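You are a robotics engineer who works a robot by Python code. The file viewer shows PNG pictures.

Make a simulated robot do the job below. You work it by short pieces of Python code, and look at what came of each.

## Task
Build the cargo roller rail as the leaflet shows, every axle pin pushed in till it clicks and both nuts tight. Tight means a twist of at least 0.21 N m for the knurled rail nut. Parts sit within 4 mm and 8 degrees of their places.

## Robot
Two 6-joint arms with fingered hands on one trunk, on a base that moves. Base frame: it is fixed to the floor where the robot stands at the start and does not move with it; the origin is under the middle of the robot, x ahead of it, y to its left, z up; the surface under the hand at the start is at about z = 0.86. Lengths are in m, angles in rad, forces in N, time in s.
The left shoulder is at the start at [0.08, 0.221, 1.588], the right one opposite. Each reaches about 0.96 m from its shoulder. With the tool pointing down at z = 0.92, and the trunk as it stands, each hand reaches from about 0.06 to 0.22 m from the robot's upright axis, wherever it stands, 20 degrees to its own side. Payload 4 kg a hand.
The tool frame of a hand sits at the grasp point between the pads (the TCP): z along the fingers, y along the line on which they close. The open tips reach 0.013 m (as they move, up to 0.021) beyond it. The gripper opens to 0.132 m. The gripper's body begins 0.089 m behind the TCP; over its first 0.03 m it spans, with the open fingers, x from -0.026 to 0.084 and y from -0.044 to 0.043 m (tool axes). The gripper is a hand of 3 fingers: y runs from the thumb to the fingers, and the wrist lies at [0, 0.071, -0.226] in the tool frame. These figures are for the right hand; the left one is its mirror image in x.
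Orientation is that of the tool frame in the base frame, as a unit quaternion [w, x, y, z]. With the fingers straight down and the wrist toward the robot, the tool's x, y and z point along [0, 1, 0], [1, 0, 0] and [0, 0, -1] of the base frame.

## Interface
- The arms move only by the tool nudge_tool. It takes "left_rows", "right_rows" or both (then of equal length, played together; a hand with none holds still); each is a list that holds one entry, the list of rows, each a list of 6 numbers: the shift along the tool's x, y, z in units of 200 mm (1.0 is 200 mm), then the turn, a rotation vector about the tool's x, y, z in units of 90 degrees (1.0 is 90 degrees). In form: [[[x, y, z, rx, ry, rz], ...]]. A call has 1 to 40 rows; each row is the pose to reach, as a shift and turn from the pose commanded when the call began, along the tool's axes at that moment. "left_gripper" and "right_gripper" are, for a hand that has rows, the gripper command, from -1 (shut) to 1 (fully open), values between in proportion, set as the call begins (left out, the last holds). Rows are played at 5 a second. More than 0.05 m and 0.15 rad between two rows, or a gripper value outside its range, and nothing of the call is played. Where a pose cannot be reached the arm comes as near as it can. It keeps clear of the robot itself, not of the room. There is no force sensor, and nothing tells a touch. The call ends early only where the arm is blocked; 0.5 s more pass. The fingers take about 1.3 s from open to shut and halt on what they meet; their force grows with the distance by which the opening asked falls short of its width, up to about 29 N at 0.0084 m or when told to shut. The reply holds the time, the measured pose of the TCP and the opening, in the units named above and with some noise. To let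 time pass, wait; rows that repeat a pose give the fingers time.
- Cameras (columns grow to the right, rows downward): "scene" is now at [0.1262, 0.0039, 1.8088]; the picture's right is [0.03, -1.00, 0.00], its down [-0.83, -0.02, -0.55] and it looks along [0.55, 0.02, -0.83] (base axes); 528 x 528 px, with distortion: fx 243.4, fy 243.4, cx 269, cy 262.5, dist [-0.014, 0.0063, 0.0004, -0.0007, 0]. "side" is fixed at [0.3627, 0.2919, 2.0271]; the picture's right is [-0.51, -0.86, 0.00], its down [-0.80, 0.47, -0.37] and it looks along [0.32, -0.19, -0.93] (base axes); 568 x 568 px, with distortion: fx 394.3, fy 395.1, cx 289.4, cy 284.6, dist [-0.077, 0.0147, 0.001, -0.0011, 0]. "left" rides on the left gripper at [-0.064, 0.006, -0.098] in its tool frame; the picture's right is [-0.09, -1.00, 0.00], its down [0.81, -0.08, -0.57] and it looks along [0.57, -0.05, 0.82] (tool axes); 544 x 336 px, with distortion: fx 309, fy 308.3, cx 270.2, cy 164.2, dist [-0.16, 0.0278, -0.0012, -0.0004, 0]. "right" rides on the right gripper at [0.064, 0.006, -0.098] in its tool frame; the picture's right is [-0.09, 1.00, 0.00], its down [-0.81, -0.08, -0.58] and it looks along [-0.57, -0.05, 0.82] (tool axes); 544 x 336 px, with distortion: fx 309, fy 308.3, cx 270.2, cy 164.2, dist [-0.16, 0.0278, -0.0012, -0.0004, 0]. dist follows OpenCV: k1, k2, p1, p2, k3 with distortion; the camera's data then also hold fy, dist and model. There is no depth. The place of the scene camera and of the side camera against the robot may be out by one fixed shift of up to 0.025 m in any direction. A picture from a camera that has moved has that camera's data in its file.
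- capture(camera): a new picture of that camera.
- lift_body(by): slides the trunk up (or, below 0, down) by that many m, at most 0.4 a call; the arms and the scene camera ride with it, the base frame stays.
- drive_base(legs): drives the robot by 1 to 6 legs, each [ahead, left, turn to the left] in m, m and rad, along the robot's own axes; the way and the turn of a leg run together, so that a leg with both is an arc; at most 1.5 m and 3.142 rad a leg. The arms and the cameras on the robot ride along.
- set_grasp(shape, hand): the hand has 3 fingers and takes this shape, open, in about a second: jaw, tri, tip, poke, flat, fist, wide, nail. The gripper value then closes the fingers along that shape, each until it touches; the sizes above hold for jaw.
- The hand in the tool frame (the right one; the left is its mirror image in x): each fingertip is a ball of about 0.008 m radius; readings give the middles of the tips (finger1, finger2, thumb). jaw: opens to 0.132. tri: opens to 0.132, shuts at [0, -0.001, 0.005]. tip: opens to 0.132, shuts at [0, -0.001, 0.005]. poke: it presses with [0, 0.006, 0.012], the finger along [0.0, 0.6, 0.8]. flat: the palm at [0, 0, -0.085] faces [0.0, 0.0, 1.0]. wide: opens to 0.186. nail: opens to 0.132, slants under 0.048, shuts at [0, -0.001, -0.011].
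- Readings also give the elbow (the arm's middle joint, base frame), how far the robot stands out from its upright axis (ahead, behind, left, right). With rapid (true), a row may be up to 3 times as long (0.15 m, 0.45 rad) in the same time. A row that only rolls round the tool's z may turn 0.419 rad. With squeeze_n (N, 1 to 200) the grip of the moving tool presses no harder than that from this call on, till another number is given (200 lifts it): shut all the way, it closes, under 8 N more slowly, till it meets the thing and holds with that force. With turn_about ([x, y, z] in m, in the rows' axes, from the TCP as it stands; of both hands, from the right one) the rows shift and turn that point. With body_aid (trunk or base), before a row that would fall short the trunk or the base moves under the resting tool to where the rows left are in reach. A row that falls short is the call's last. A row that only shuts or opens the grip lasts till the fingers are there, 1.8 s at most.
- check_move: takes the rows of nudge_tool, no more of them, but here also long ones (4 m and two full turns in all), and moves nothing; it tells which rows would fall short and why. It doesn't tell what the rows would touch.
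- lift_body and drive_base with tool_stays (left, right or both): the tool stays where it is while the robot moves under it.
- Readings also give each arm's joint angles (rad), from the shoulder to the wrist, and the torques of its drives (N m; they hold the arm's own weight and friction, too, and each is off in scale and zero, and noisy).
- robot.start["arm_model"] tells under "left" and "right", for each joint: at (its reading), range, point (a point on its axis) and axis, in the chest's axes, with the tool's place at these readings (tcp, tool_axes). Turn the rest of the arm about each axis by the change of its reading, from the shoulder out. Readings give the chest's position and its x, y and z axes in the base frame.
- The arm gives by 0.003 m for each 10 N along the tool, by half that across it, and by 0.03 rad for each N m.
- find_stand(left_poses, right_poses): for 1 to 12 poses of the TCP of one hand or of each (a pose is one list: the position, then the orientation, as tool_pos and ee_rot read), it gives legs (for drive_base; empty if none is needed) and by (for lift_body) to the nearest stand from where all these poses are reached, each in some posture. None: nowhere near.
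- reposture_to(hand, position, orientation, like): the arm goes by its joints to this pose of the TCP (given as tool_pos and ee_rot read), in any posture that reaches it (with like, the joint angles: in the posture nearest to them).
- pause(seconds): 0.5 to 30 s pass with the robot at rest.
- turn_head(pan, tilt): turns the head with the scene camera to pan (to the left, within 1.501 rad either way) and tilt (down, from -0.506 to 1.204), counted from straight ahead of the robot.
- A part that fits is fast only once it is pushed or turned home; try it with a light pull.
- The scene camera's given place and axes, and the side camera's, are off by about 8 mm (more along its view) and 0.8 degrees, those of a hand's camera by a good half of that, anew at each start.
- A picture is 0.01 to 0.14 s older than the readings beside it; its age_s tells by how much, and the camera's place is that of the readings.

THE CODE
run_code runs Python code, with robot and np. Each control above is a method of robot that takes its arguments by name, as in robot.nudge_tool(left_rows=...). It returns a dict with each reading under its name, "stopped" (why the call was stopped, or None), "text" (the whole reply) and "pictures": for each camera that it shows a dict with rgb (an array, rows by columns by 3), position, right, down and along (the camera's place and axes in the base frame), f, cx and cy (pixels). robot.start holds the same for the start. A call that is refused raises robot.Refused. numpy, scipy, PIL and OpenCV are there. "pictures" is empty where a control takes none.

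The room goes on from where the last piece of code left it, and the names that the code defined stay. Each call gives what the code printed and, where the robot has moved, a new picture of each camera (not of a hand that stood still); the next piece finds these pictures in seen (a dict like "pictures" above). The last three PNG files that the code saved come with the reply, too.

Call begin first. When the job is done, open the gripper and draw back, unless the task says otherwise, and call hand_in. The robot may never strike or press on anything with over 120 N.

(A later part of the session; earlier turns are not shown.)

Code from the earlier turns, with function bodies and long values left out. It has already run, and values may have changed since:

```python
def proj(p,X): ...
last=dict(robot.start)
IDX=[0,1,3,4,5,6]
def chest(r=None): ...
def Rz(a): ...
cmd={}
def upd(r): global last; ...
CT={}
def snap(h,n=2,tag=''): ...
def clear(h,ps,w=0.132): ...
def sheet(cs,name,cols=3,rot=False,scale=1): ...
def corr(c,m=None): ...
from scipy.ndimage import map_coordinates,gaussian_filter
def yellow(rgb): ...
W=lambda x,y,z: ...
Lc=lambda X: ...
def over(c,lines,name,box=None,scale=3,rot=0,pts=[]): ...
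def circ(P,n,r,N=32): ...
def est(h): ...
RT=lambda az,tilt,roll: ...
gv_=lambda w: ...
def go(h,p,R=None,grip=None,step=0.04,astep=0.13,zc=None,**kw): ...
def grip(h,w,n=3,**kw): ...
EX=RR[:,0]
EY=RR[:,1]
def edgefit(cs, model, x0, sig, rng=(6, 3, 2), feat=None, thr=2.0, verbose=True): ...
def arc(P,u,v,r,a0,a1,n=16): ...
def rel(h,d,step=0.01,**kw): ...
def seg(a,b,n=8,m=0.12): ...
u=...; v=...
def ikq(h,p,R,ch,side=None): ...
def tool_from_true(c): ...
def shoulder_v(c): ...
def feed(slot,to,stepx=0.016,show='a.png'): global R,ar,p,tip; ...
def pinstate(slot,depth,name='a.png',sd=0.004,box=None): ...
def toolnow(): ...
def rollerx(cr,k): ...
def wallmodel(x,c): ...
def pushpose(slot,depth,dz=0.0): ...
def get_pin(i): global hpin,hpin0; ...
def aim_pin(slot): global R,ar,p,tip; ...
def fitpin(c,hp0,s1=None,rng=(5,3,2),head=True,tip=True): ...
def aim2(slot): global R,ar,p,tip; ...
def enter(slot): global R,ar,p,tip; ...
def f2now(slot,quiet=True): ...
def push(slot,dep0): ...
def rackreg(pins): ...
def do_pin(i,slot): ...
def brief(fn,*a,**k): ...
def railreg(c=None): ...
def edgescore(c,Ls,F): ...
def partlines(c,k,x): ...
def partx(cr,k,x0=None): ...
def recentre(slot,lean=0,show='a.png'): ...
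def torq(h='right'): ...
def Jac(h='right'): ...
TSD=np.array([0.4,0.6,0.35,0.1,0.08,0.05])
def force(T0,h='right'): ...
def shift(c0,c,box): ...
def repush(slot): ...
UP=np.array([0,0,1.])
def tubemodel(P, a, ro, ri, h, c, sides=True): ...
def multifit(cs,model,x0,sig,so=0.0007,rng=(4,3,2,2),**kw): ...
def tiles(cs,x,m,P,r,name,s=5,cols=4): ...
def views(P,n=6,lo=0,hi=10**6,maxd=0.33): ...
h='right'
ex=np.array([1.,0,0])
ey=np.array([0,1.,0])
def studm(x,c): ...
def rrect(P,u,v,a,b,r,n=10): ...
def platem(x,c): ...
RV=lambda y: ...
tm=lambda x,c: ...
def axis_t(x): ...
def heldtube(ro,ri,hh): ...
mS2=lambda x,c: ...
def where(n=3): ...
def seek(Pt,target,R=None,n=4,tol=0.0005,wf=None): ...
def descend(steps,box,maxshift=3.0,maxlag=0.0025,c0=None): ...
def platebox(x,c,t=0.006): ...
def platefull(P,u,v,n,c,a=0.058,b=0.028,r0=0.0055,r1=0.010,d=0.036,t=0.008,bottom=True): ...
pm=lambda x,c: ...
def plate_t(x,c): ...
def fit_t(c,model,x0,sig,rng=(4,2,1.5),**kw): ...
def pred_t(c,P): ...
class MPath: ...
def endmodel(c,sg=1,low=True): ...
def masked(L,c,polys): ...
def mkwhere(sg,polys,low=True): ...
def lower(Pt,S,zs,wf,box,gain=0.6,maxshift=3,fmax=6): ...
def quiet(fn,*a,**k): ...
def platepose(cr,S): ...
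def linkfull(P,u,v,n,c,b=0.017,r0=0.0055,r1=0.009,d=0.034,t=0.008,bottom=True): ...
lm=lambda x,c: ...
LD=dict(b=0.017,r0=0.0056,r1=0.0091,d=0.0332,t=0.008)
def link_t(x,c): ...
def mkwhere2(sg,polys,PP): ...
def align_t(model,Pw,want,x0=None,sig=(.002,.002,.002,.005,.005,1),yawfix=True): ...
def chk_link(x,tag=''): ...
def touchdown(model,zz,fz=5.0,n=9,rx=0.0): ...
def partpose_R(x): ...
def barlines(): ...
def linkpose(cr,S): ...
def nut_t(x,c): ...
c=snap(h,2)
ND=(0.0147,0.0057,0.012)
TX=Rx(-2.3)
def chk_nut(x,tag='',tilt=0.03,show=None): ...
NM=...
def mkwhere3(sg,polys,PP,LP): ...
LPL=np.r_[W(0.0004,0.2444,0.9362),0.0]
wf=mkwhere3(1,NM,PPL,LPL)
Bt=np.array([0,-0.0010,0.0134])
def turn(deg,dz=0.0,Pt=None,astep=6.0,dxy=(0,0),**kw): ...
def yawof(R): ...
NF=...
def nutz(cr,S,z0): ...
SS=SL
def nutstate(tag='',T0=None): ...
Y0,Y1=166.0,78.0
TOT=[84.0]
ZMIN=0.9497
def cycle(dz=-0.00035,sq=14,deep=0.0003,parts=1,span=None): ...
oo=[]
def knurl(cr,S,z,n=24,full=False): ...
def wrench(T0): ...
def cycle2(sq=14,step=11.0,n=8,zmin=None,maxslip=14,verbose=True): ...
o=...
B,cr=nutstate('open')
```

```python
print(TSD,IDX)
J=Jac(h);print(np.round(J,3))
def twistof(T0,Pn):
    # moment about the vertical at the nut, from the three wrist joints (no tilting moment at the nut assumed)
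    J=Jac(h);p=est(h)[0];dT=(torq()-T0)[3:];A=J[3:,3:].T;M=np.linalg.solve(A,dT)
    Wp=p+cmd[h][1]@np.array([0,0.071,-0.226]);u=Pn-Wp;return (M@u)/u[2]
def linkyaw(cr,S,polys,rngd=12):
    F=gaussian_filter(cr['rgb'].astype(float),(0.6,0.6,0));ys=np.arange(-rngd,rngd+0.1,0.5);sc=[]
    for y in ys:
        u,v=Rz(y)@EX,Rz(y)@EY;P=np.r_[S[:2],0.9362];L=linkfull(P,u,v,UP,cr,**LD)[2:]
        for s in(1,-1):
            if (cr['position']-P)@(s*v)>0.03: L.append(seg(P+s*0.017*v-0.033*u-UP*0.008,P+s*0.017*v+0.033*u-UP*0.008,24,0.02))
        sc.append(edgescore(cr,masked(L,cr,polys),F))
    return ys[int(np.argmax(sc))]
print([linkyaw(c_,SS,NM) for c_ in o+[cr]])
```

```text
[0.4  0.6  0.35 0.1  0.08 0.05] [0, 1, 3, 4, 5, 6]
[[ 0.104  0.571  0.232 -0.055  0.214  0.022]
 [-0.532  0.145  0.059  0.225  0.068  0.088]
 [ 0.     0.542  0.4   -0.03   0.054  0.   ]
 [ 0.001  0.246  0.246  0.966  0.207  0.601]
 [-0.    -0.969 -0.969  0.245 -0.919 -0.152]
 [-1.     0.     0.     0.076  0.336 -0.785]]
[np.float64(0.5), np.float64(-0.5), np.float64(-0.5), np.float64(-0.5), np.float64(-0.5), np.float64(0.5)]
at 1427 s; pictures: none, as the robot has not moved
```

```python
def tq2():
    a=torq();upd(robot.pause(seconds=0.5));return (a+torq())/2
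def twist(T,T0,Pn):
    J=Jac(h);p=est(h)[0];M=np.linalg.solve(J[3:,3:].T,(T-T0)[3:]);Wp=p+cmd[h][1]@np.array([0,0.071,-0.226]);u=Pn-Wp;return (M@u)/u[2]
def center(zt,n=4):
    for i in range(n):
        upd(robot.pause(seconds=0.5));B,cr=quiet(nutstate);e=np.r_[SS[:2],zt-0.012]-B
        if np.linalg.norm(e[:2])<0.0007 and abs(e[2])<0.0004: break
        go(h,cmd[h][0]+0.75*e,step=0.004)
    print('centre err',np.round(e*1000,1),'nut top %.4f'%wf.nz,'link',linkyaw(cr,SS,NM));return B,cr
def baseline(step=8.0,n=11):
    turn(Y0+4-yawof(cmd[h][1]),astep=8);turn(-4);TB=[tq2()]
    for k in range(n): turn(-step);TB.append(tq2())
    turn(Y0+4-yawof(cmd[h][1]),astep=8);turn(-4);return TB
grip(h,0.040,3);center(0.954);TB=baseline();TB2=baseline()
print(np.round((np.array(TB)-np.array(TB2))[:,3:],2).T)
TB=(np.array(TB)+np.array(TB2))/2
def tighten(sq,zt,step=8.0,n=11,maxslip=20,wmin=0.019,press=0.0005):
    B,cr=center(zt);z0=wf.nz
    grip(h,0.0,4,squeeze_n=sq);rel(h,[0,0,-press]);B,cr=quiet(nutstate);ph=knurl(cr,SS,z0)[0];ya=yawof(tool_from_true(cr)[1]);slip=0;rot=0;out=[cr]
    print('closed w',last['right_grip_width'],'gripz %.4f'%(B[2]+0.012),'tw %.2f'%twist(tq2(),TB[0],SS))
    for k in range(n):
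        turn(-step,dxy=0.25*(SS-B)[:2]);T=tq2();B,cr=quiet(nutstate);out.append(cr)
        p2=knurl(cr,SS,z0)[0];y2=yawof(tool_from_true(cr)[1]);dy=y2-ya;d=(p2-ph-dy/2+7.5)%15-7.5+dy/2;ph,ya=p2,y2;slip+=d-dy;rot+=d
        print('  yaw %.1f nut %.1f twist %.2f gripz %.4f w %.4f link %.1f'%(y2,d,twist(T,TB[k+1],SS),B[2]+0.012,last['right_grip_width'],linkyaw(cr,SS,NM)),np.round((B-SS)[:2]*1000,1))
        if slip>maxslip or last['right_grip_width']<wmin: break
    print(' nut turned %.0f slip %.0f'%(rot,slip));TOT[0]-=rot;return out
o=tighten(20,0.9489)
sheet([dict(rgb=c['rgb'][60:220,170:390]) for c in o],'a.png',cols=4,scale=2)
```

```text
centre err [ 0.  -0.2  0.3] nut top 0.9502 link 0.5
[[-0.01  0.01  0.01  0.02 -0.03 -0.01 -0.01  0.04 -0.04 -0.03  0.03  0.04]
 [ 0.02  0.   -0.01 -0.02 -0.02  0.    0.02 -0.02  0.01 -0.04  0.03 -0.02]
 [ 0.02 -0.02  0.    0.    0.    0.02 -0.03  0.04  0.01 -0.03  0.01 -0.07]]
centre err [-0.7 -0.4 -1.4] nut top 0.9500 link 0.5
closed w 0.0196 gripz 0.9484 tw -0.02
  yaw 157.9 nut -1.5 twist 0.11 gripz 0.9516 w 0.0113 link 1.5 [ 3.8 -0. ]
 nut turned -1 slip 7
at 1483 s; pictures: scene, right, side, a.png
```

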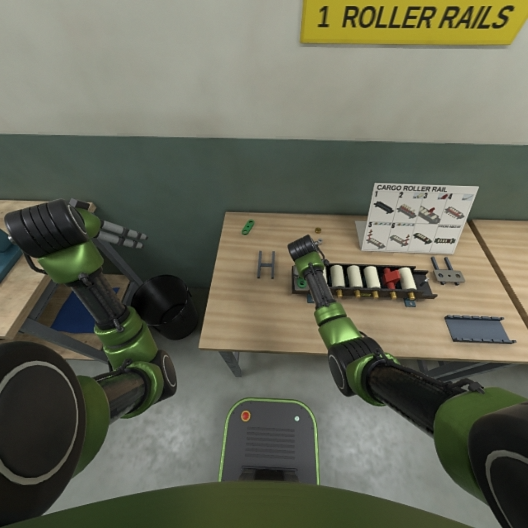

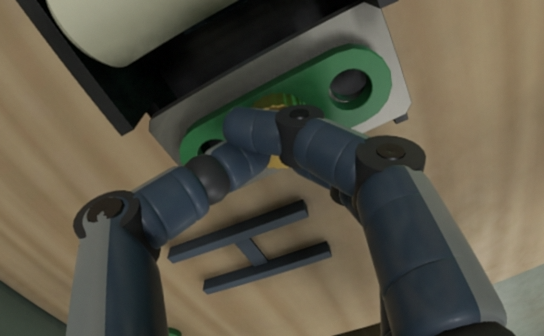

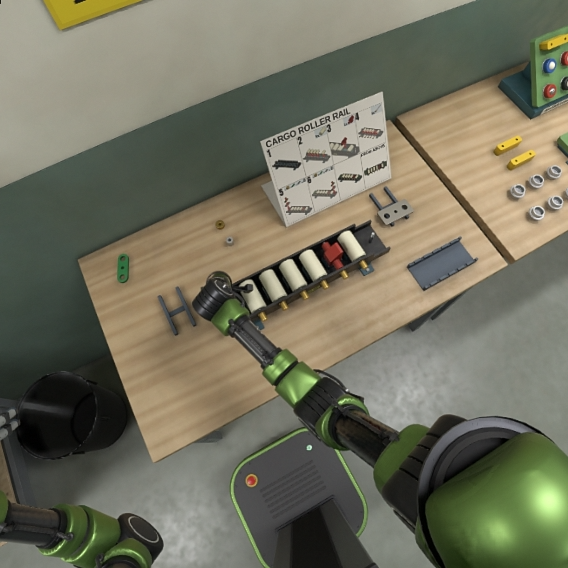

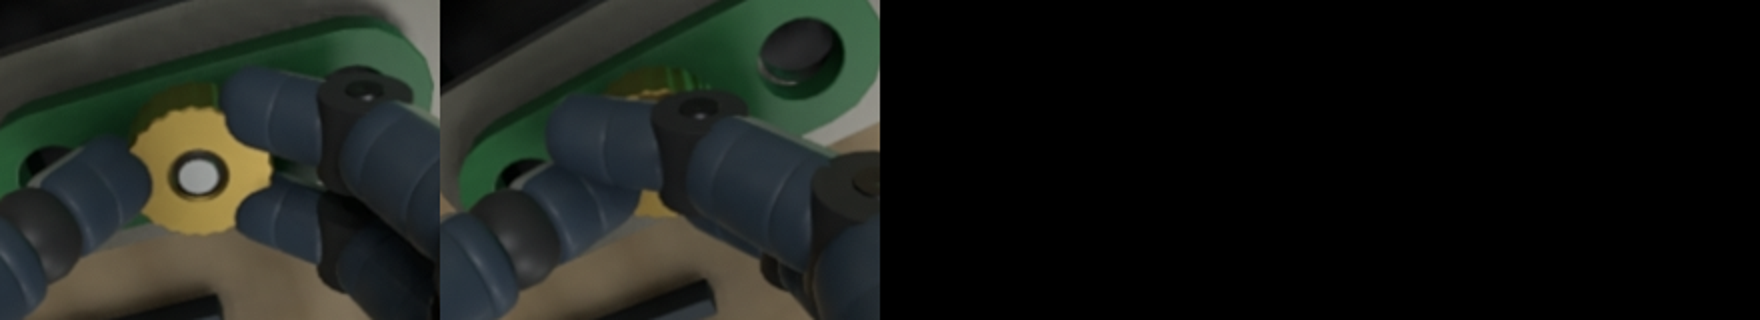

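```python
for c_ in o: print(np.round(c_['tips']*1000,1).tolist(),c_['w'],np.round(tool_from_true(c_)[0],4))
print(last['right_fingertips'])
grip(h,0.0,1,squeeze_n=4);go(h,cmd[h][0]+[0,0,0.004],grip=gv_(0.044));grip(h,0.044,2)
upd(robot.pause(seconds=0.5));B,cr=nutstate('open');print(linkyaw(cr,SS,NM),last['right_fingertips'])
c_=o[0];p,Rm=tool_from_true(c_)
L=[]
for t in c_['tips']:
    Pt=p+Rm@t;d=Pt-c_['position'];L.append(circ(Pt,d/np.linalg.norm(d),0.008))
over(c_,L+tubemodel(np.r_[SS[:2],0.95],UP,*ND,c_),'a.png',(190,70,380,200),8)
```

```text
[[12.1, 11.3, 5.1], [-11.6, 11.5, 5.5], [0.3, -20.6, 1.4]] 0.0196 [0.7448 0.2825 0.9498]
[[12.1, -9.4, -3.3], [-12.1, 14.6, 6.5], [-0.4, -10.3, -1.9]] 0.0113 [0.7503 0.2826 0.953 ]
[[0.0121, -0.0094, -0.0033], [-0.0121, 0.0146, 0.0065], [-0.0004, -0.0103, -0.0019]]
open yaw 157.1 (cmd 158.0) off [ 1.1 -0. ] gripz 0.9501 nut top 0.9491 link 1.73 tq7 0.15 w 0.0443 
-0.5 [[0.0122, 0.0303, 0.0069], [-0.0119, 0.0302, 0.0054], [-0.0004, -0.0309, 0.0042]]
at 1487 s; pictures: scene, right, side, a.png
```

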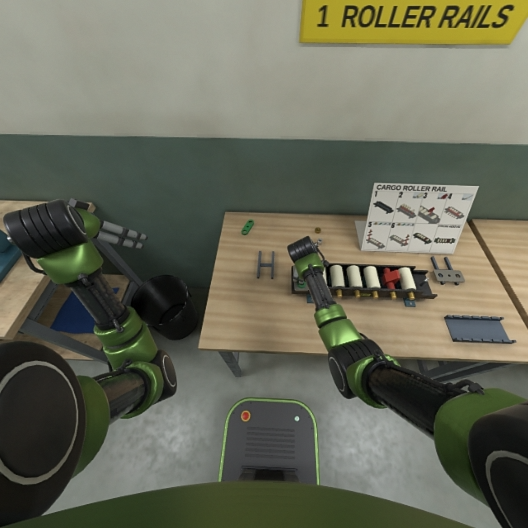

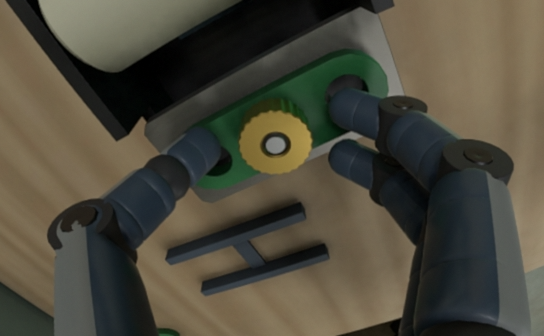

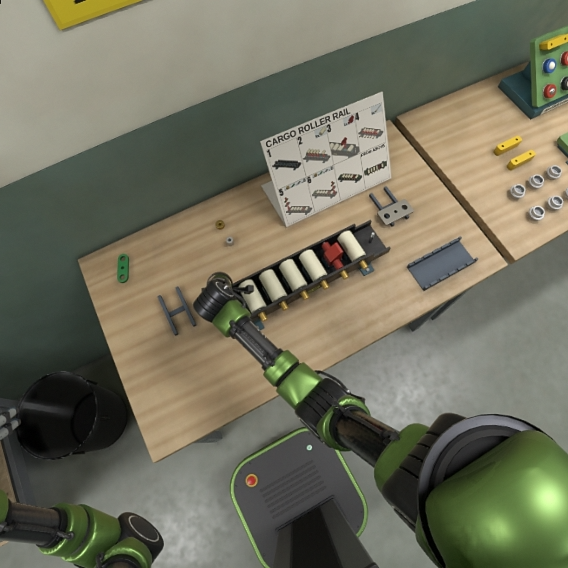

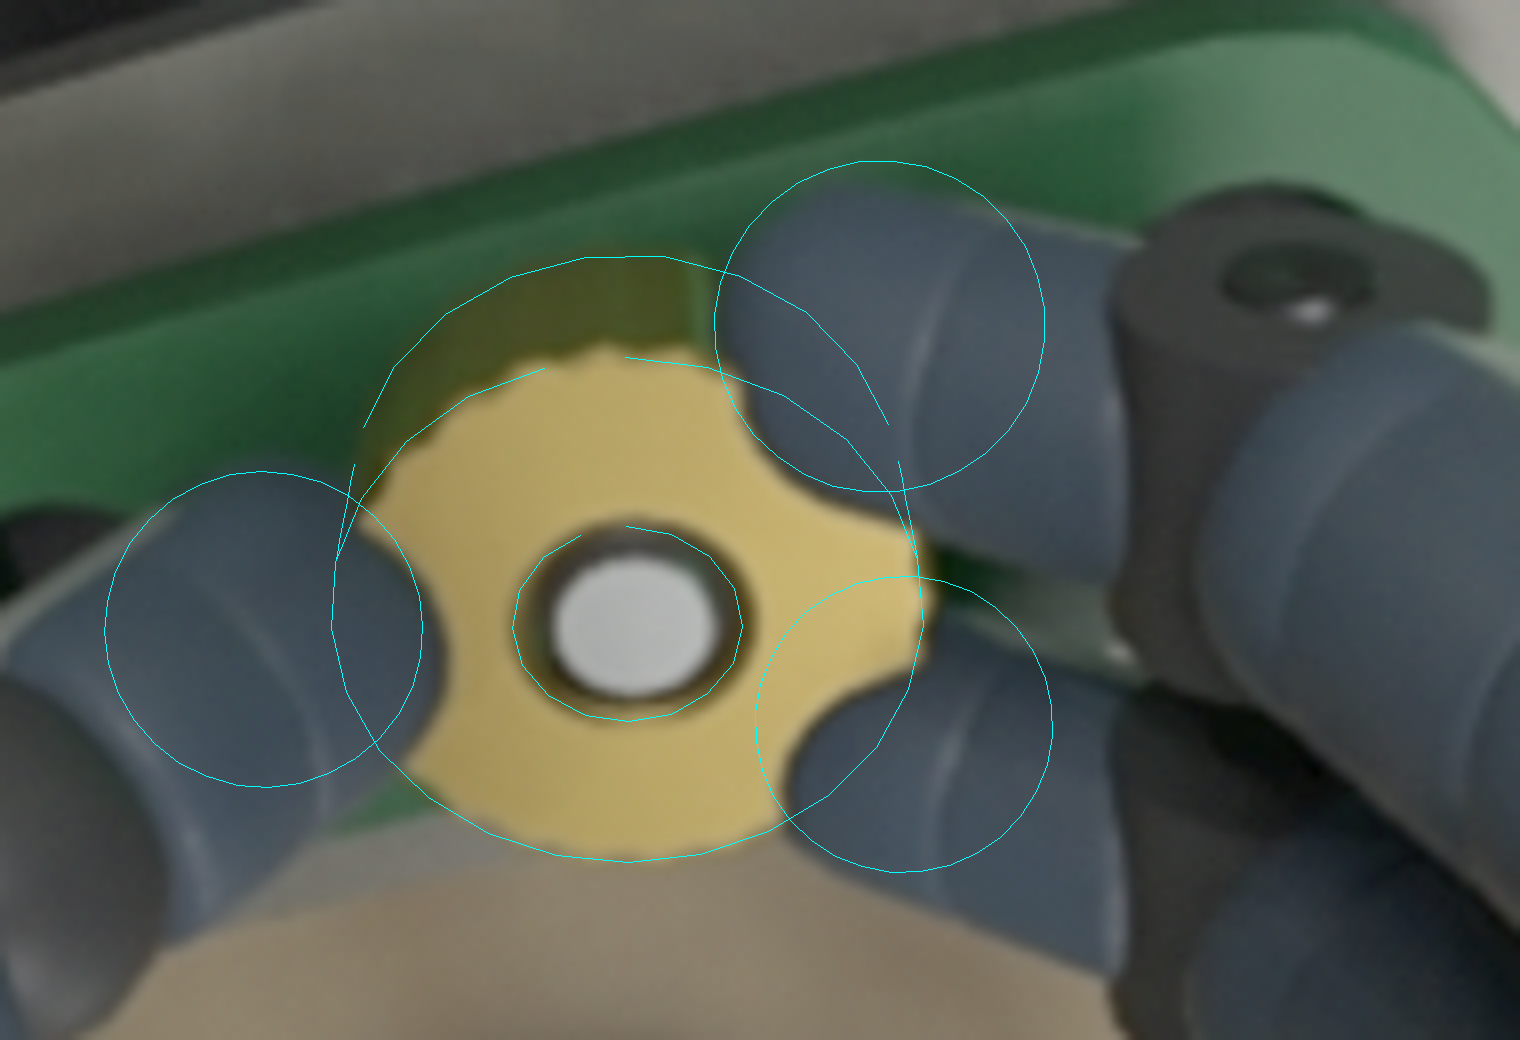

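```python
YB=Y0-8*np.arange(12)
def TBat(y): return np.array([np.interp(y,YB[::-1],TB[::-1,j]) for j in range(6)])
def release():
    grip(h,0.0,1,squeeze_n=3);go(h,cmd[h][0]+[0,0,0.0015],grip=gv_(0.040));grip(h,0.040,1)
def tighten(sq,zt,y0=None,step=4.0,n=8,maxslip=16,wmin=0.0195,press=0.0005,ng=4):
    if y0 is not None: turn(y0-yawof(cmd[h][1]),dz=0.001,astep=8)
    B,cr=center(zt);z0=wf.nz;ph=knurl(cr,SS,z0)[0];ph0=ph
    grip(h,0.0,ng,squeeze_n=sq);rel(h,[0,0,-press]);B,cr=quiet(nutstate);ya=yawof(tool_from_true(cr)[1]);slip=0;rot=0;out=[cr]
    tp=lambda:np.round(np.array(last['right_fingertips'])[:,1:]*1000,1).tolist()
    print('closed w',last['right_grip_width'],'gripz %.4f'%(B[2]+0.012),tp(),'ph %.1f'%ph0)
    for k in range(n):
        turn(-step,dxy=0.2*(SS-B)[:2]);T=tq2();B,cr=quiet(nutstate);out.append(cr);T0=TBat(yawof(cmd[h][1]))
        p2=knurl(cr,SS,z0)[0];y2=yawof(tool_from_true(cr)[1]);dy=y2-ya;d=(p2-ph-dy/2+7.5)%15-7.5+dy/2;ph,ya=p2,y2;slip+=d-dy;rot+=d
        print('  yaw %.1f nut %.1f twist %.2f gripz %.4f w %.4f link %.1f'%(y2,d,twist(T,T0,SS),B[2]+0.012,last['right_grip_width'],linkyaw(cr,SS,NM)),np.round(force(T0),1),tp())
        if slip>maxslip or last['right_grip_width']<wmin: break
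    print(' nut turned %.0f slip %.0f'%(rot,slip));TOT[0]-=rot;return out
o=tighten(7,0.9487,150,ng=6);release()
sheet([dict(rgb=c['rgb'][60:220,170:390]) for c in o],'a.png',cols=4,scale=2)
```

```text
centre err [-0.   0.  -1.2] nut top 0.9493 link -1.0
closed w 0.0263 gripz 0.9491 [[17.8, 4.4], [18.2, 5.0], [-20.6, 3.1]] ph 9.1
  yaw 145.8 nut 0.1 twist -0.16 gripz 0.9489 w 0.0261 link -1.0 [ -2.8   2.8 -15.6] [[17.8, 4.4], [16.7, 5.2], [-20.6, 3.1]]
  yaw 142.0 nut -0.1 twist -0.21 gripz 0.9489 w 0.0261 link -0.5 [ -2.4   2.5 -16.6] [[17.8, 4.4], [16.7, 5.2], [-20.1, 2.9]]
  yaw 138.3 nut 0.1 twist -0.25 gripz 0.9495 w 0.0259 link 0.0 [ -5.4   1.1 -14.5] [[17.8, 4.4], [16.7, 5.2], [-21.0, 3.1]]
  yaw 134.3 nut -1.9 twist -0.27 gripz 0.9494 w 0.0260 link 0.0 [ -5.6  -0.4 -15. ] [[17.8, 4.4], [16.7, 5.2], [-21.0, 3.1]]
  yaw 130.2 nut -2.8 twist -0.26 gripz 0.9497 w 0.0260 link 0.0 [ -6.7   1.7 -14.5] [[17.8, 4.4], [16.7, 5.2], [-21.0, 3.1]]
  yaw 126.6 nut 4.5 twist 0.07 gripz 0.9491 w 0.0259 link 0.0 [ -3.8   2.1 -15. ] [[17.8, 4.4], [15.6, 5.0], [-20.1, 2.2]]
 nut turned 0 slip 22
at 1503 s; pictures: scene, right, side, a.png
```

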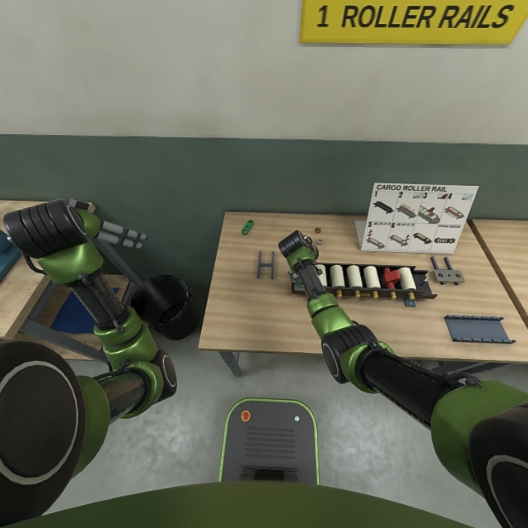

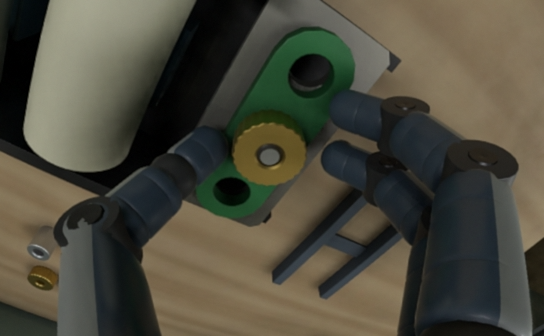

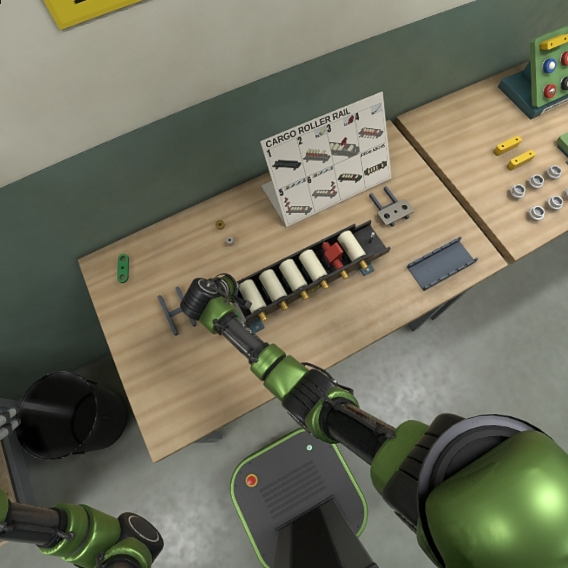

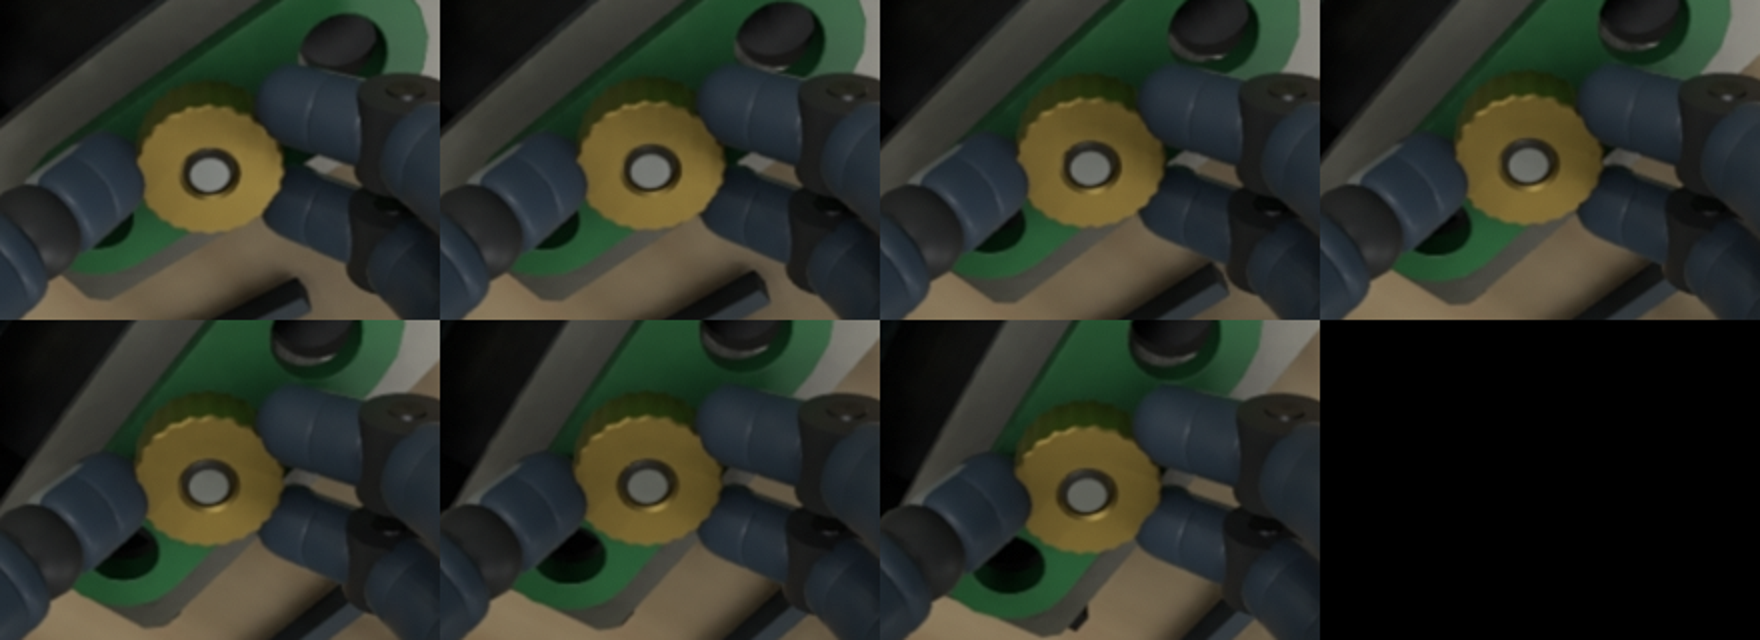

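```python
go(h,cmd[h][0]+[0,0,0.05],step=0.015,grip=1.0)
tgt=np.r_[SS[:2],0.938]
for az,tl in[(0,45),(-30,45),(-50,45),(-60,40),(-40,50),(30,45)]:
    R_=RT(az,tl,90)
    for d in(0.16,0.19):
        Rcam=R_@CT['right'][1];look=Rz(az)@np.array([np.cos(np.radians(12)),0,-np.sin(np.radians(12))])
        cp=tgt-look*d;p_=cp-R_@CT['right'][0];q=ikq(h,p_,R_,chest())
        print(az,tl,d,'cam',np.round(cp,3),'tcp',np.round(Lc(p_),3),'along',np.round(Rcam[:,2],2),None if q is None else np.round(q,2),clear(h,[(p_,R_)]))
```

```text
0 45 0.16 cam [0.591 0.282 0.971] tcp [-0.042  0.237  0.948] along [ 0.98 -0.05 -0.17] [-0.5   0.01  0.    1.45 -1.01 -1.32 -0.6 ] (np.float64(0.927), 9)
0 45 0.19 cam [0.561 0.282 0.978] tcp [-0.071  0.236  0.954] along [ 0.98 -0.05 -0.17] [-0.54 -0.07  0.    1.55 -1.   -1.36 -0.6 ] (np.float64(0.933), 9)
-30 45 0.16 cam [0.612 0.361 0.971] tcp [-0.04   0.26   0.948] along [ 0.83 -0.54 -0.17] [-0.62  0.3   0.    1.08 -0.91 -1.8  -0.18] (np.float64(0.927), 9)
-30 45 0.19 cam [0.586 0.375 0.978] tcp [-0.066  0.273  0.954] along [ 0.83 -0.54 -0.17] [-0.68  0.25  0.    1.16 -0.9  -1.86 -0.17] (np.float64(0.933), 9)
-50 45 0.16 cam [0.647 0.402 0.971] tcp [-0.032  0.273  0.948] along [ 0.59 -0.79 -0.17] [-0.62  0.61  0.    0.57 -0.7  -1.9   0.21] (np.float64(0.927), 9)
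-50 45 0.19 cam [0.628 0.425 0.978] tcp [-0.052  0.294  0.954] along [ 0.59 -0.79 -0.17] [-0.67  0.57  0.    0.65 -0.68 -1.97  0.21] (np.float64(0.933), 9)
-60 40 0.16 cam [0.669 0.418 0.971] tcp [-0.028  0.28   0.938] along [ 0.44 -0.86 -0.26] None (np.float64(0.917), 9)
-60 40 0.19 cam [0.654 0.443 0.978] tcp [-0.044  0.305  0.944] along [ 0.44 -0.86 -0.26] None (np.float64(0.924), 9)
-40 50 0.16 cam [0.627 0.383 0.971] tcp [-0.035  0.265  0.958] along [ 0.73 -0.68 -0.09] [-0.65  0.42  0.    0.87 -0.88 -1.9   0.05] (np.float64(0.936), 9)
-40 50 0.19 cam [0.605 0.402 0.978] tcp [-0.059  0.284  0.964] along [ 0.73 -0.68 -0.09] [-0.71  0.39  0.    0.95 -0.87 -1.96  0.06] (np.float64(0.943), 9)
30 45 0.16 cam [0.612 0.204 0.971] tcp [-0.033  0.217  0.948] along [ 0.88  0.45 -0.17] [-0.22 -0.1   0.    1.57 -0.74 -0.68 -1.22] (np.float64(0.927), 9)
30 45 0.19 cam [0.586 0.189 0.978] tcp [-0.058  0.202  0.954] along [ 0.88  0.45 -0.17] [-0.18 -0.18  0.    1.66 -0.7  -0.67 -1.27] (np.float64(0.933), 9)
at 1505 s; pictures: scene, right, side
```

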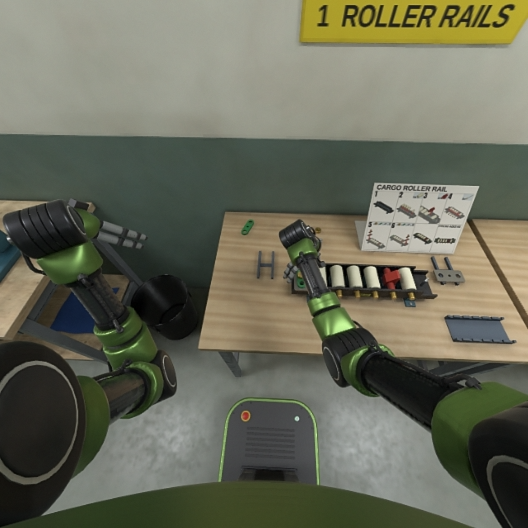

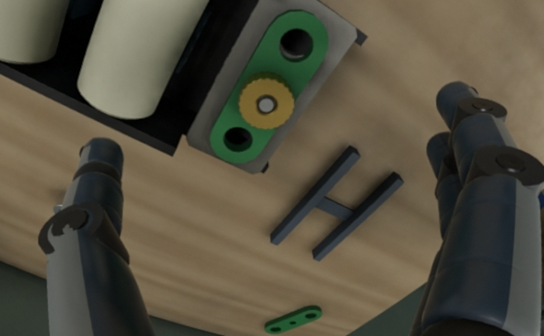

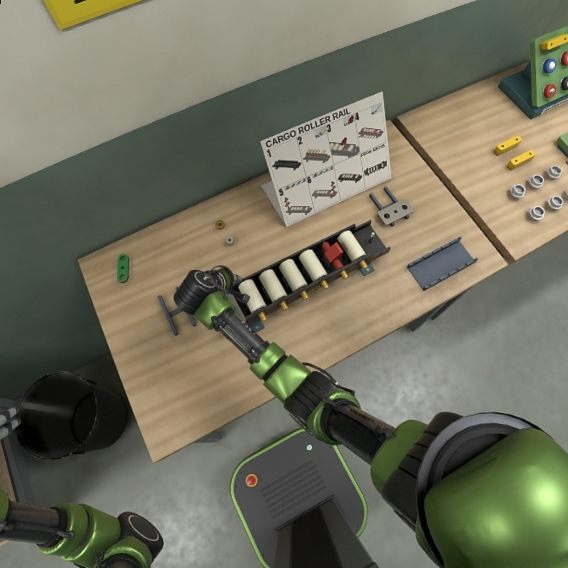

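```python
R_=RT(-45,46,90)
go(h,W(-0.045,0.29,1.02),RV(100));go(h,W(-0.04,0.285,1.02),R_,zc=0.97)
go(h,W(-0.04,0.285,0.935),R_,step=0.02);upd(robot.pause(seconds=0.5));c=snap(h,6);print(c['position'])
cr=corr(c);u,v=proj(cr,np.r_[SS[:2],0.94])[0].astype(int)
over(cr,[],'a.png',(u-70,v-45,u+70,v+45),11,1)
```

```text
Traceback (most recent call last):
  File "code162", line 3, in <module>
    go(h,W(-0.045,0.29,1.02),RV(100));go(h,W(-0.04,0.285,1.02),R_,zc=0.97)
                                      ~~^^^^^^^^^^^^^^^^^^^^^^^^^^^^^^^^^^
  File "code23", line 8, in go
    if me>0.002: raise Exception('not feasible %.4f %s'%(me,q))
                 ^^^^^^^^^^^^^^^^^^^^^^^^^^^^^^^^^^^^^^^^^^^^^^
Exception: not feasible 0.0392 [-0.6591  0.441   0.      1.0704 -0.8539 -2.0071 -0.0809]
at 1508 s; pictures: scene, right, side
```

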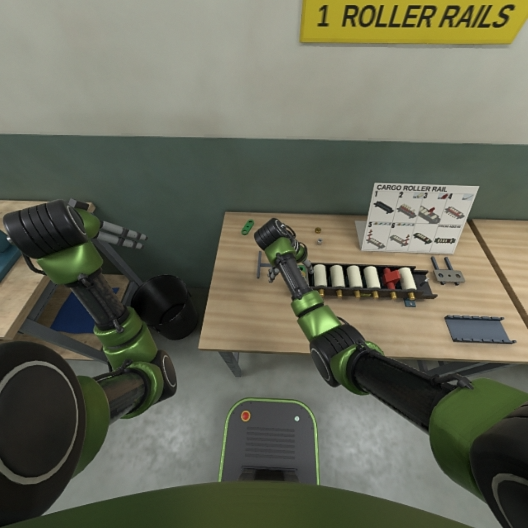

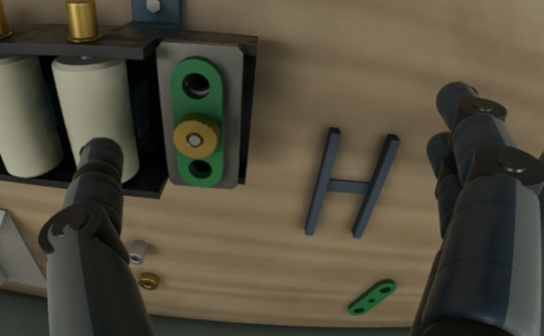

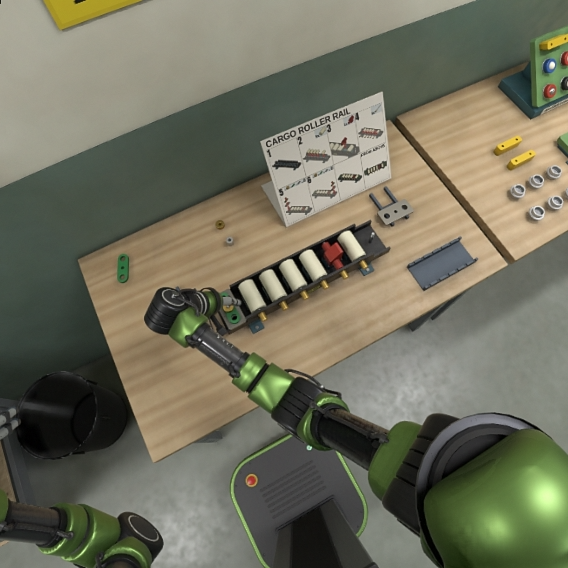

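```python
go(h,W(-0.085,0.32,1.02),RT(-15,40,90),zc=0.97)
go(h,W(-0.085,0.32,0.94),RT(-35,46,90),step=0.025)
go(h,W(-0.04,0.285,0.935),R_,step=0.02);upd(robot.pause(seconds=0.5));c=snap(h,6);print(c['position'])
cr=corr(c);u,v=proj(cr,np.r_[SS[:2],0.94])[0].astype(int)
over(cr,[],'a.png',(u-70,v-45,u+70,v+45),11,1)
```

```text
[0.6332 0.4123 0.956 ]
at 1513 s; pictures: scene, right, side, a.png
```

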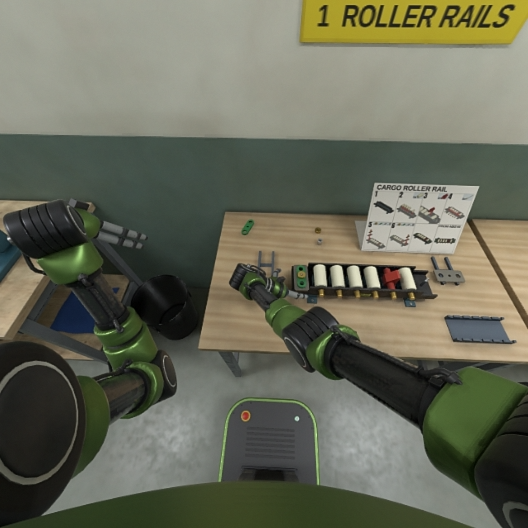

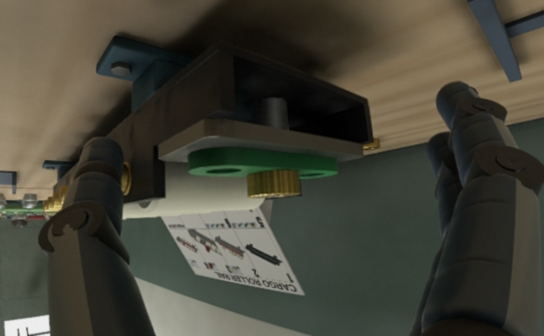

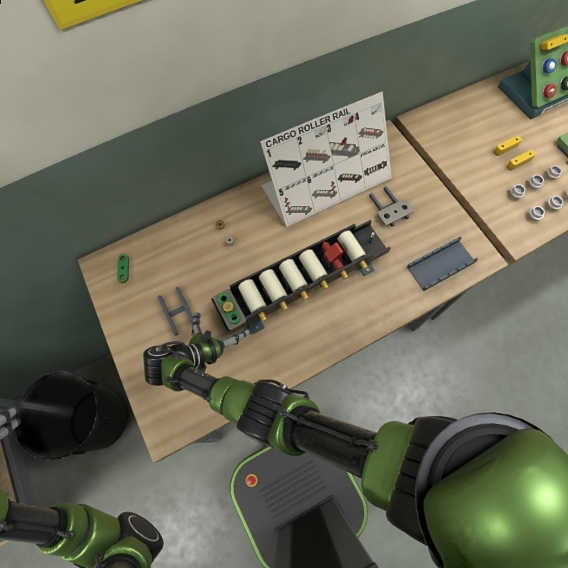

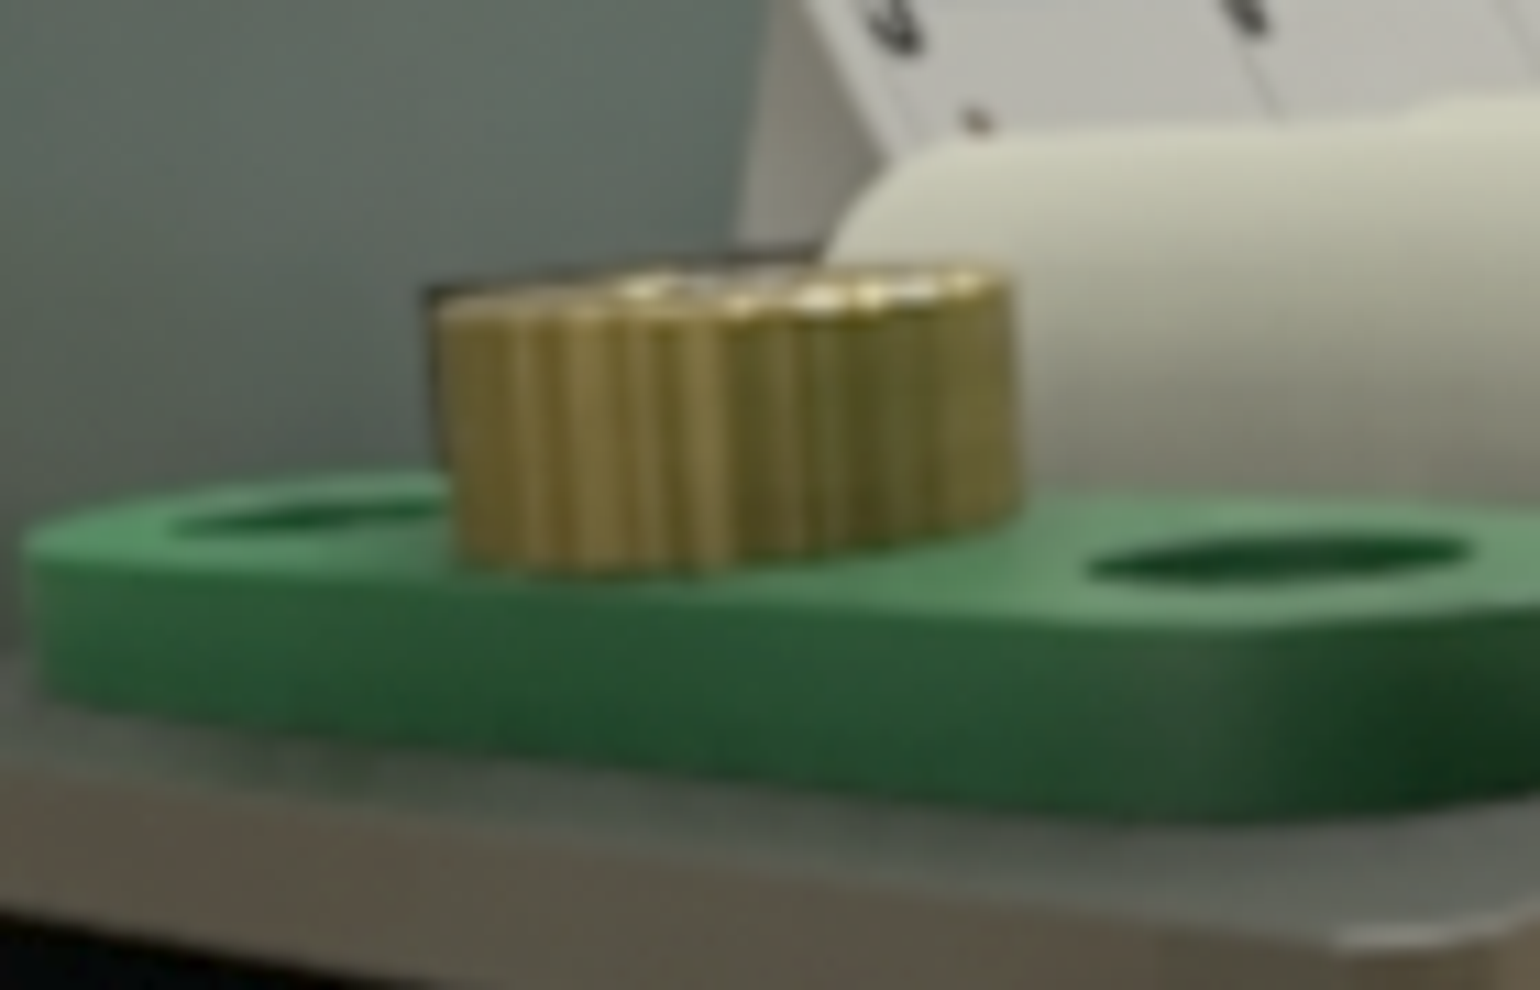

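```python
go(h,W(-0.085,0.32,0.94),RT(-35,46,90),step=0.02);go(h,W(-0.085,0.32,1.02),RT(-15,40,90),step=0.025)
go(h,np.r_[SS[:2],1.02],RV(150)@TX,grip=gv_(0.040),zc=0.97);go(h,np.r_[SS[:2],0.962],step=0.02)
def center(zt,n=4):
    for i in range(n):
        upd(robot.pause(seconds=0.5));B,cr=quiet(nutstate);e=np.r_[SS[:2],zt-0.012]-B
        if (np.linalg.norm(e[:2])<0.0007 and abs(e[2])<0.0005) or i==n-1: break
        go(h,cmd[h][0]+0.75*e,step=0.004)
    print('centre err',np.round(e*1000,1),'nut top %.4f'%wf.nz,'link',linkyaw(cr,SS,NM));return B,cr
tp=lambda:np.round(np.array(last['right_fingertips'])[:,1:]*1000,1).tolist()
def tighten(sq,zt=0.9496,y0=None,step=4.0,n=8,maxslip=14,wmin=0.0205,fz=(-4,0.5)):
    if y0 is not None: turn(y0+3-yawof(cmd[h][1]),dz=0.001,astep=8);turn(-3)
    B,cr=center(0.9525);z0=wf.nz;ph=knurl(cr,SS,z0)[0];ph0=ph
    go(h,cmd[h][0]+[0,0,zt-B[2]-0.012],grip=gv_(0.034),step=0.002)
    grip(h,0.0,5,squeeze_n=6);grip(h,0.0,2,squeeze_n=sq);B,cr=quiet(nutstate);ya=yawof(tool_from_true(cr)[1]);slip=0;rot=0;out=[cr];tw=[]
    F=force(TBat(yawof(cmd[h][1])));print('closed w',last['right_grip_width'],'gripz %.4f'%(B[2]+0.012),tp(),'ph %.1f'%ph0,np.round(F,1))
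    for k in range(n):
        dz=0.0005 if F[2]<fz[0] else (-0.0005 if F[2]>fz[1] else 0)
        turn(-step,dz=dz,dxy=-0.0002*np.clip(F[:2],-4,4));T=tq2();B,cr=quiet(nutstate);out.append(cr);T0=TBat(yawof(cmd[h][1]));F=force(T0)
        p2=knurl(cr,SS,z0)[0];y2=yawof(tool_from_true(cr)[1]);dy=y2-ya;d=(p2-ph-dy/2+7.5)%15-7.5+dy/2;ph,ya=p2,y2;slip+=d-dy;rot+=d;tw.append(twist(T,T0,SS))
        print('  yaw %.1f nut %.1f twist %.2f gripz %.4f w %.4f link %.1f'%(y2,d,tw[-1],B[2]+0.012,last['right_grip_width'],linkyaw(cr,SS,NM)),np.round(F,1),tp())
        if slip>maxslip or last['right_grip_width']<wmin: break
    print(' nut turned %.0f slip %.0f'%(rot,slip));TOT[0]-=rot;return out
wf.nz=0.9497
o=tighten(10,y0=140);release()
sheet([dict(rgb=c['rgb'][60:220,170:390]) for c in o],'a.png',cols=4,scale=2)
```

```text
centre err [ 0.1  0.3 -0.8] nut top 0.9516 link 0.5
closed w 0.0164 gripz 0.9515 [[13.9, 5.2], [13.6, 4.3], [-18.0, 2.2]] ph 10.9 [-0.2  0.5 -6.1]
  yaw 136.5 nut -5.8 twist -0.15 gripz 0.9508 w 0.0163 link 1.0 [-0.1  0.2 -3.9] [[13.9, 5.2], [13.2, 6.6], [-18.0, 2.2]]
 nut turned -6 slip -2
at 1532 s; pictures: scene, right, side, a.png
```

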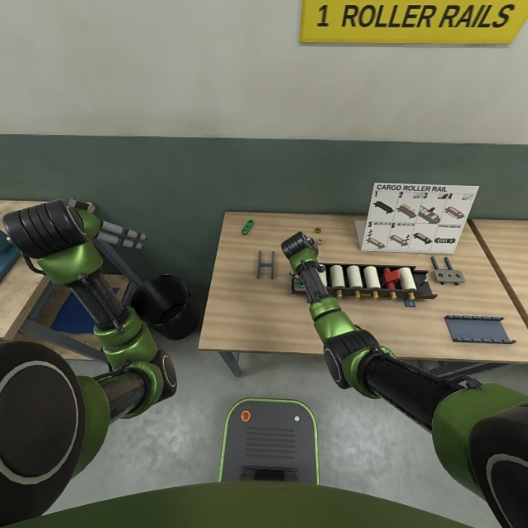

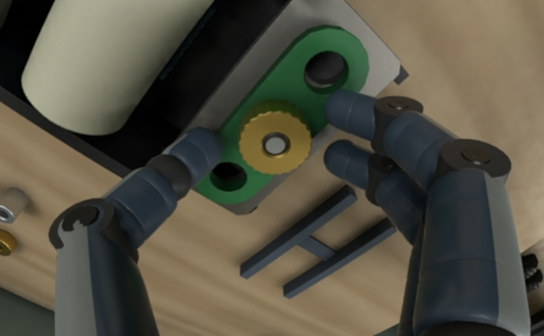

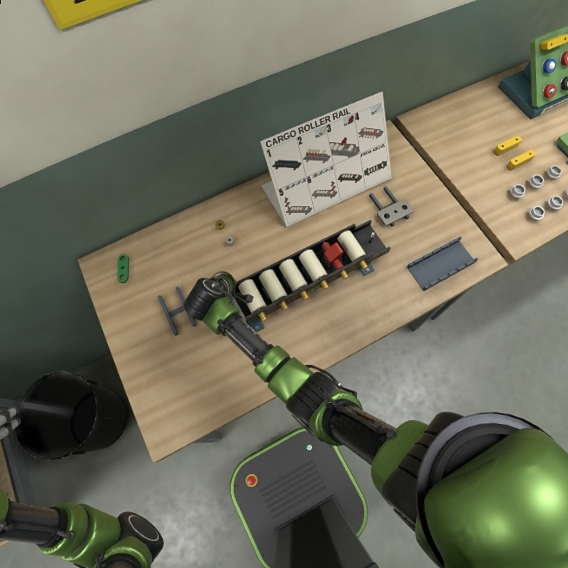

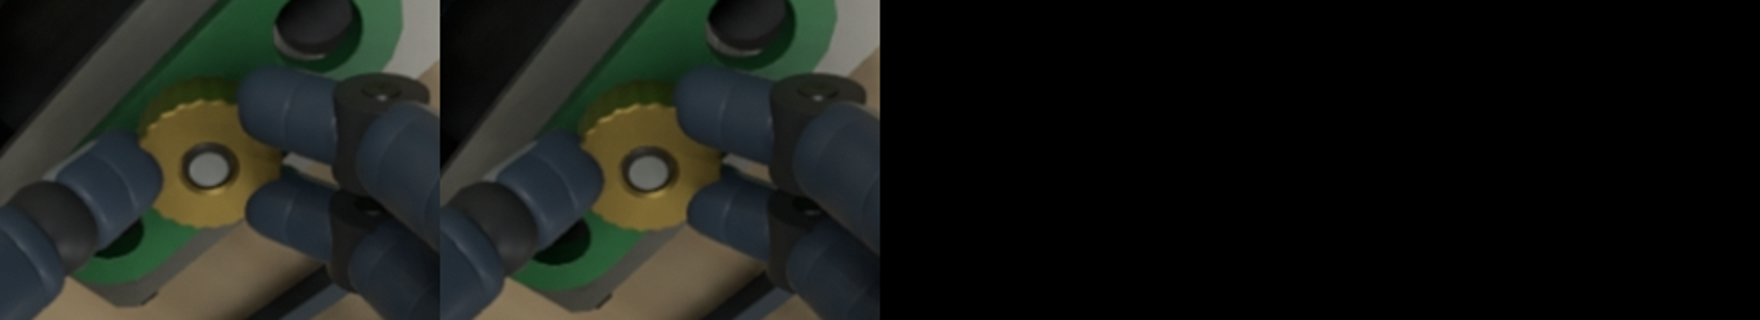

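```python
def nutstate(tag='',T0=None):
    p,Rm,cr=quiet(wf);B=p+Rm@Bt;return B,cr
wf.nz=0.9497
B,cr=center(0.953);print('phase',knurl(cr,SS,0.9497))
for zt in(0.958,0.956,0.954,0.952,0.9505,0.9495):
    grip(h,0.034,2);B,cr=nutstate();go(h,cmd[h][0]+(np.r_[SS[:2],zt-0.012]-B)*[0.6,0.6,1],step=0.003);T0=tq2();B,cr=nutstate();z0=B[2]+0.012
    grip(h,0.0,6,squeeze_n=2.5);F=force(T0);B,cr=nutstate();p,Rm=tool_from_true(cr);Tp=p+np.array(last['right_fingertips'])@Rm.T
    print('gripz %.4f -> %.4f'%(z0,B[2]+0.012),'w',last['right_grip_width'],'r',np.round(np.linalg.norm(Tp[:,:2]-SS[:2],axis=1)*1000,1),'z',np.round(Tp[:,2],4),np.round(F,1))
grip(h,0.036,2);rel(h,[0,0,0.003]);B,cr=nutstate();print('phase',knurl(cr,SS,0.9497))
```

```text
centre err [ 0.2 -0.1  0.2] nut top 0.9497 link 1.0
phase (np.float64(4.694475544157573), np.float64(1053.5578435510592))
gripz 0.9577 -> 0.9582 w 0.0212 r [20.6 20.5 20.5] z [0.9553 0.9548 0.9545] [ 1.3 -1.2 -2. ]
gripz 0.9565 -> 0.9567 w 0.0221 r [21.6 21.5 21.1] z [0.9537 0.9539 0.9529] [ 0.6 -1.1 -1.6]
gripz 0.9542 -> 0.9539 w 0.0235 r [22.6 21.3 20.4] z [0.9503 0.9514 0.9506] [-1.8  1.   1.2]
gripz 0.9523 -> 0.9520 w 0.0188 r [20.9 20.3 18.2] z [0.9498 0.9498 0.9483] [-0.9  1.7  1.3]
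gripz 0.9521 -> 0.9514 w 0.0235 r [22.7 21.5 20.8] z [0.948  0.9482 0.9477] [-0.3  1.9 -1. ]
gripz 0.9510 -> 0.9515 w 0.0214 r [21.8 21.9 20.8] z [0.9477 0.9475 0.9485] [-0.8  0.6 -0.8]
phase (np.float64(3.985485065210417), np.float64(717.4005645099936))
at 1561 s; pictures: scene, right, side
```

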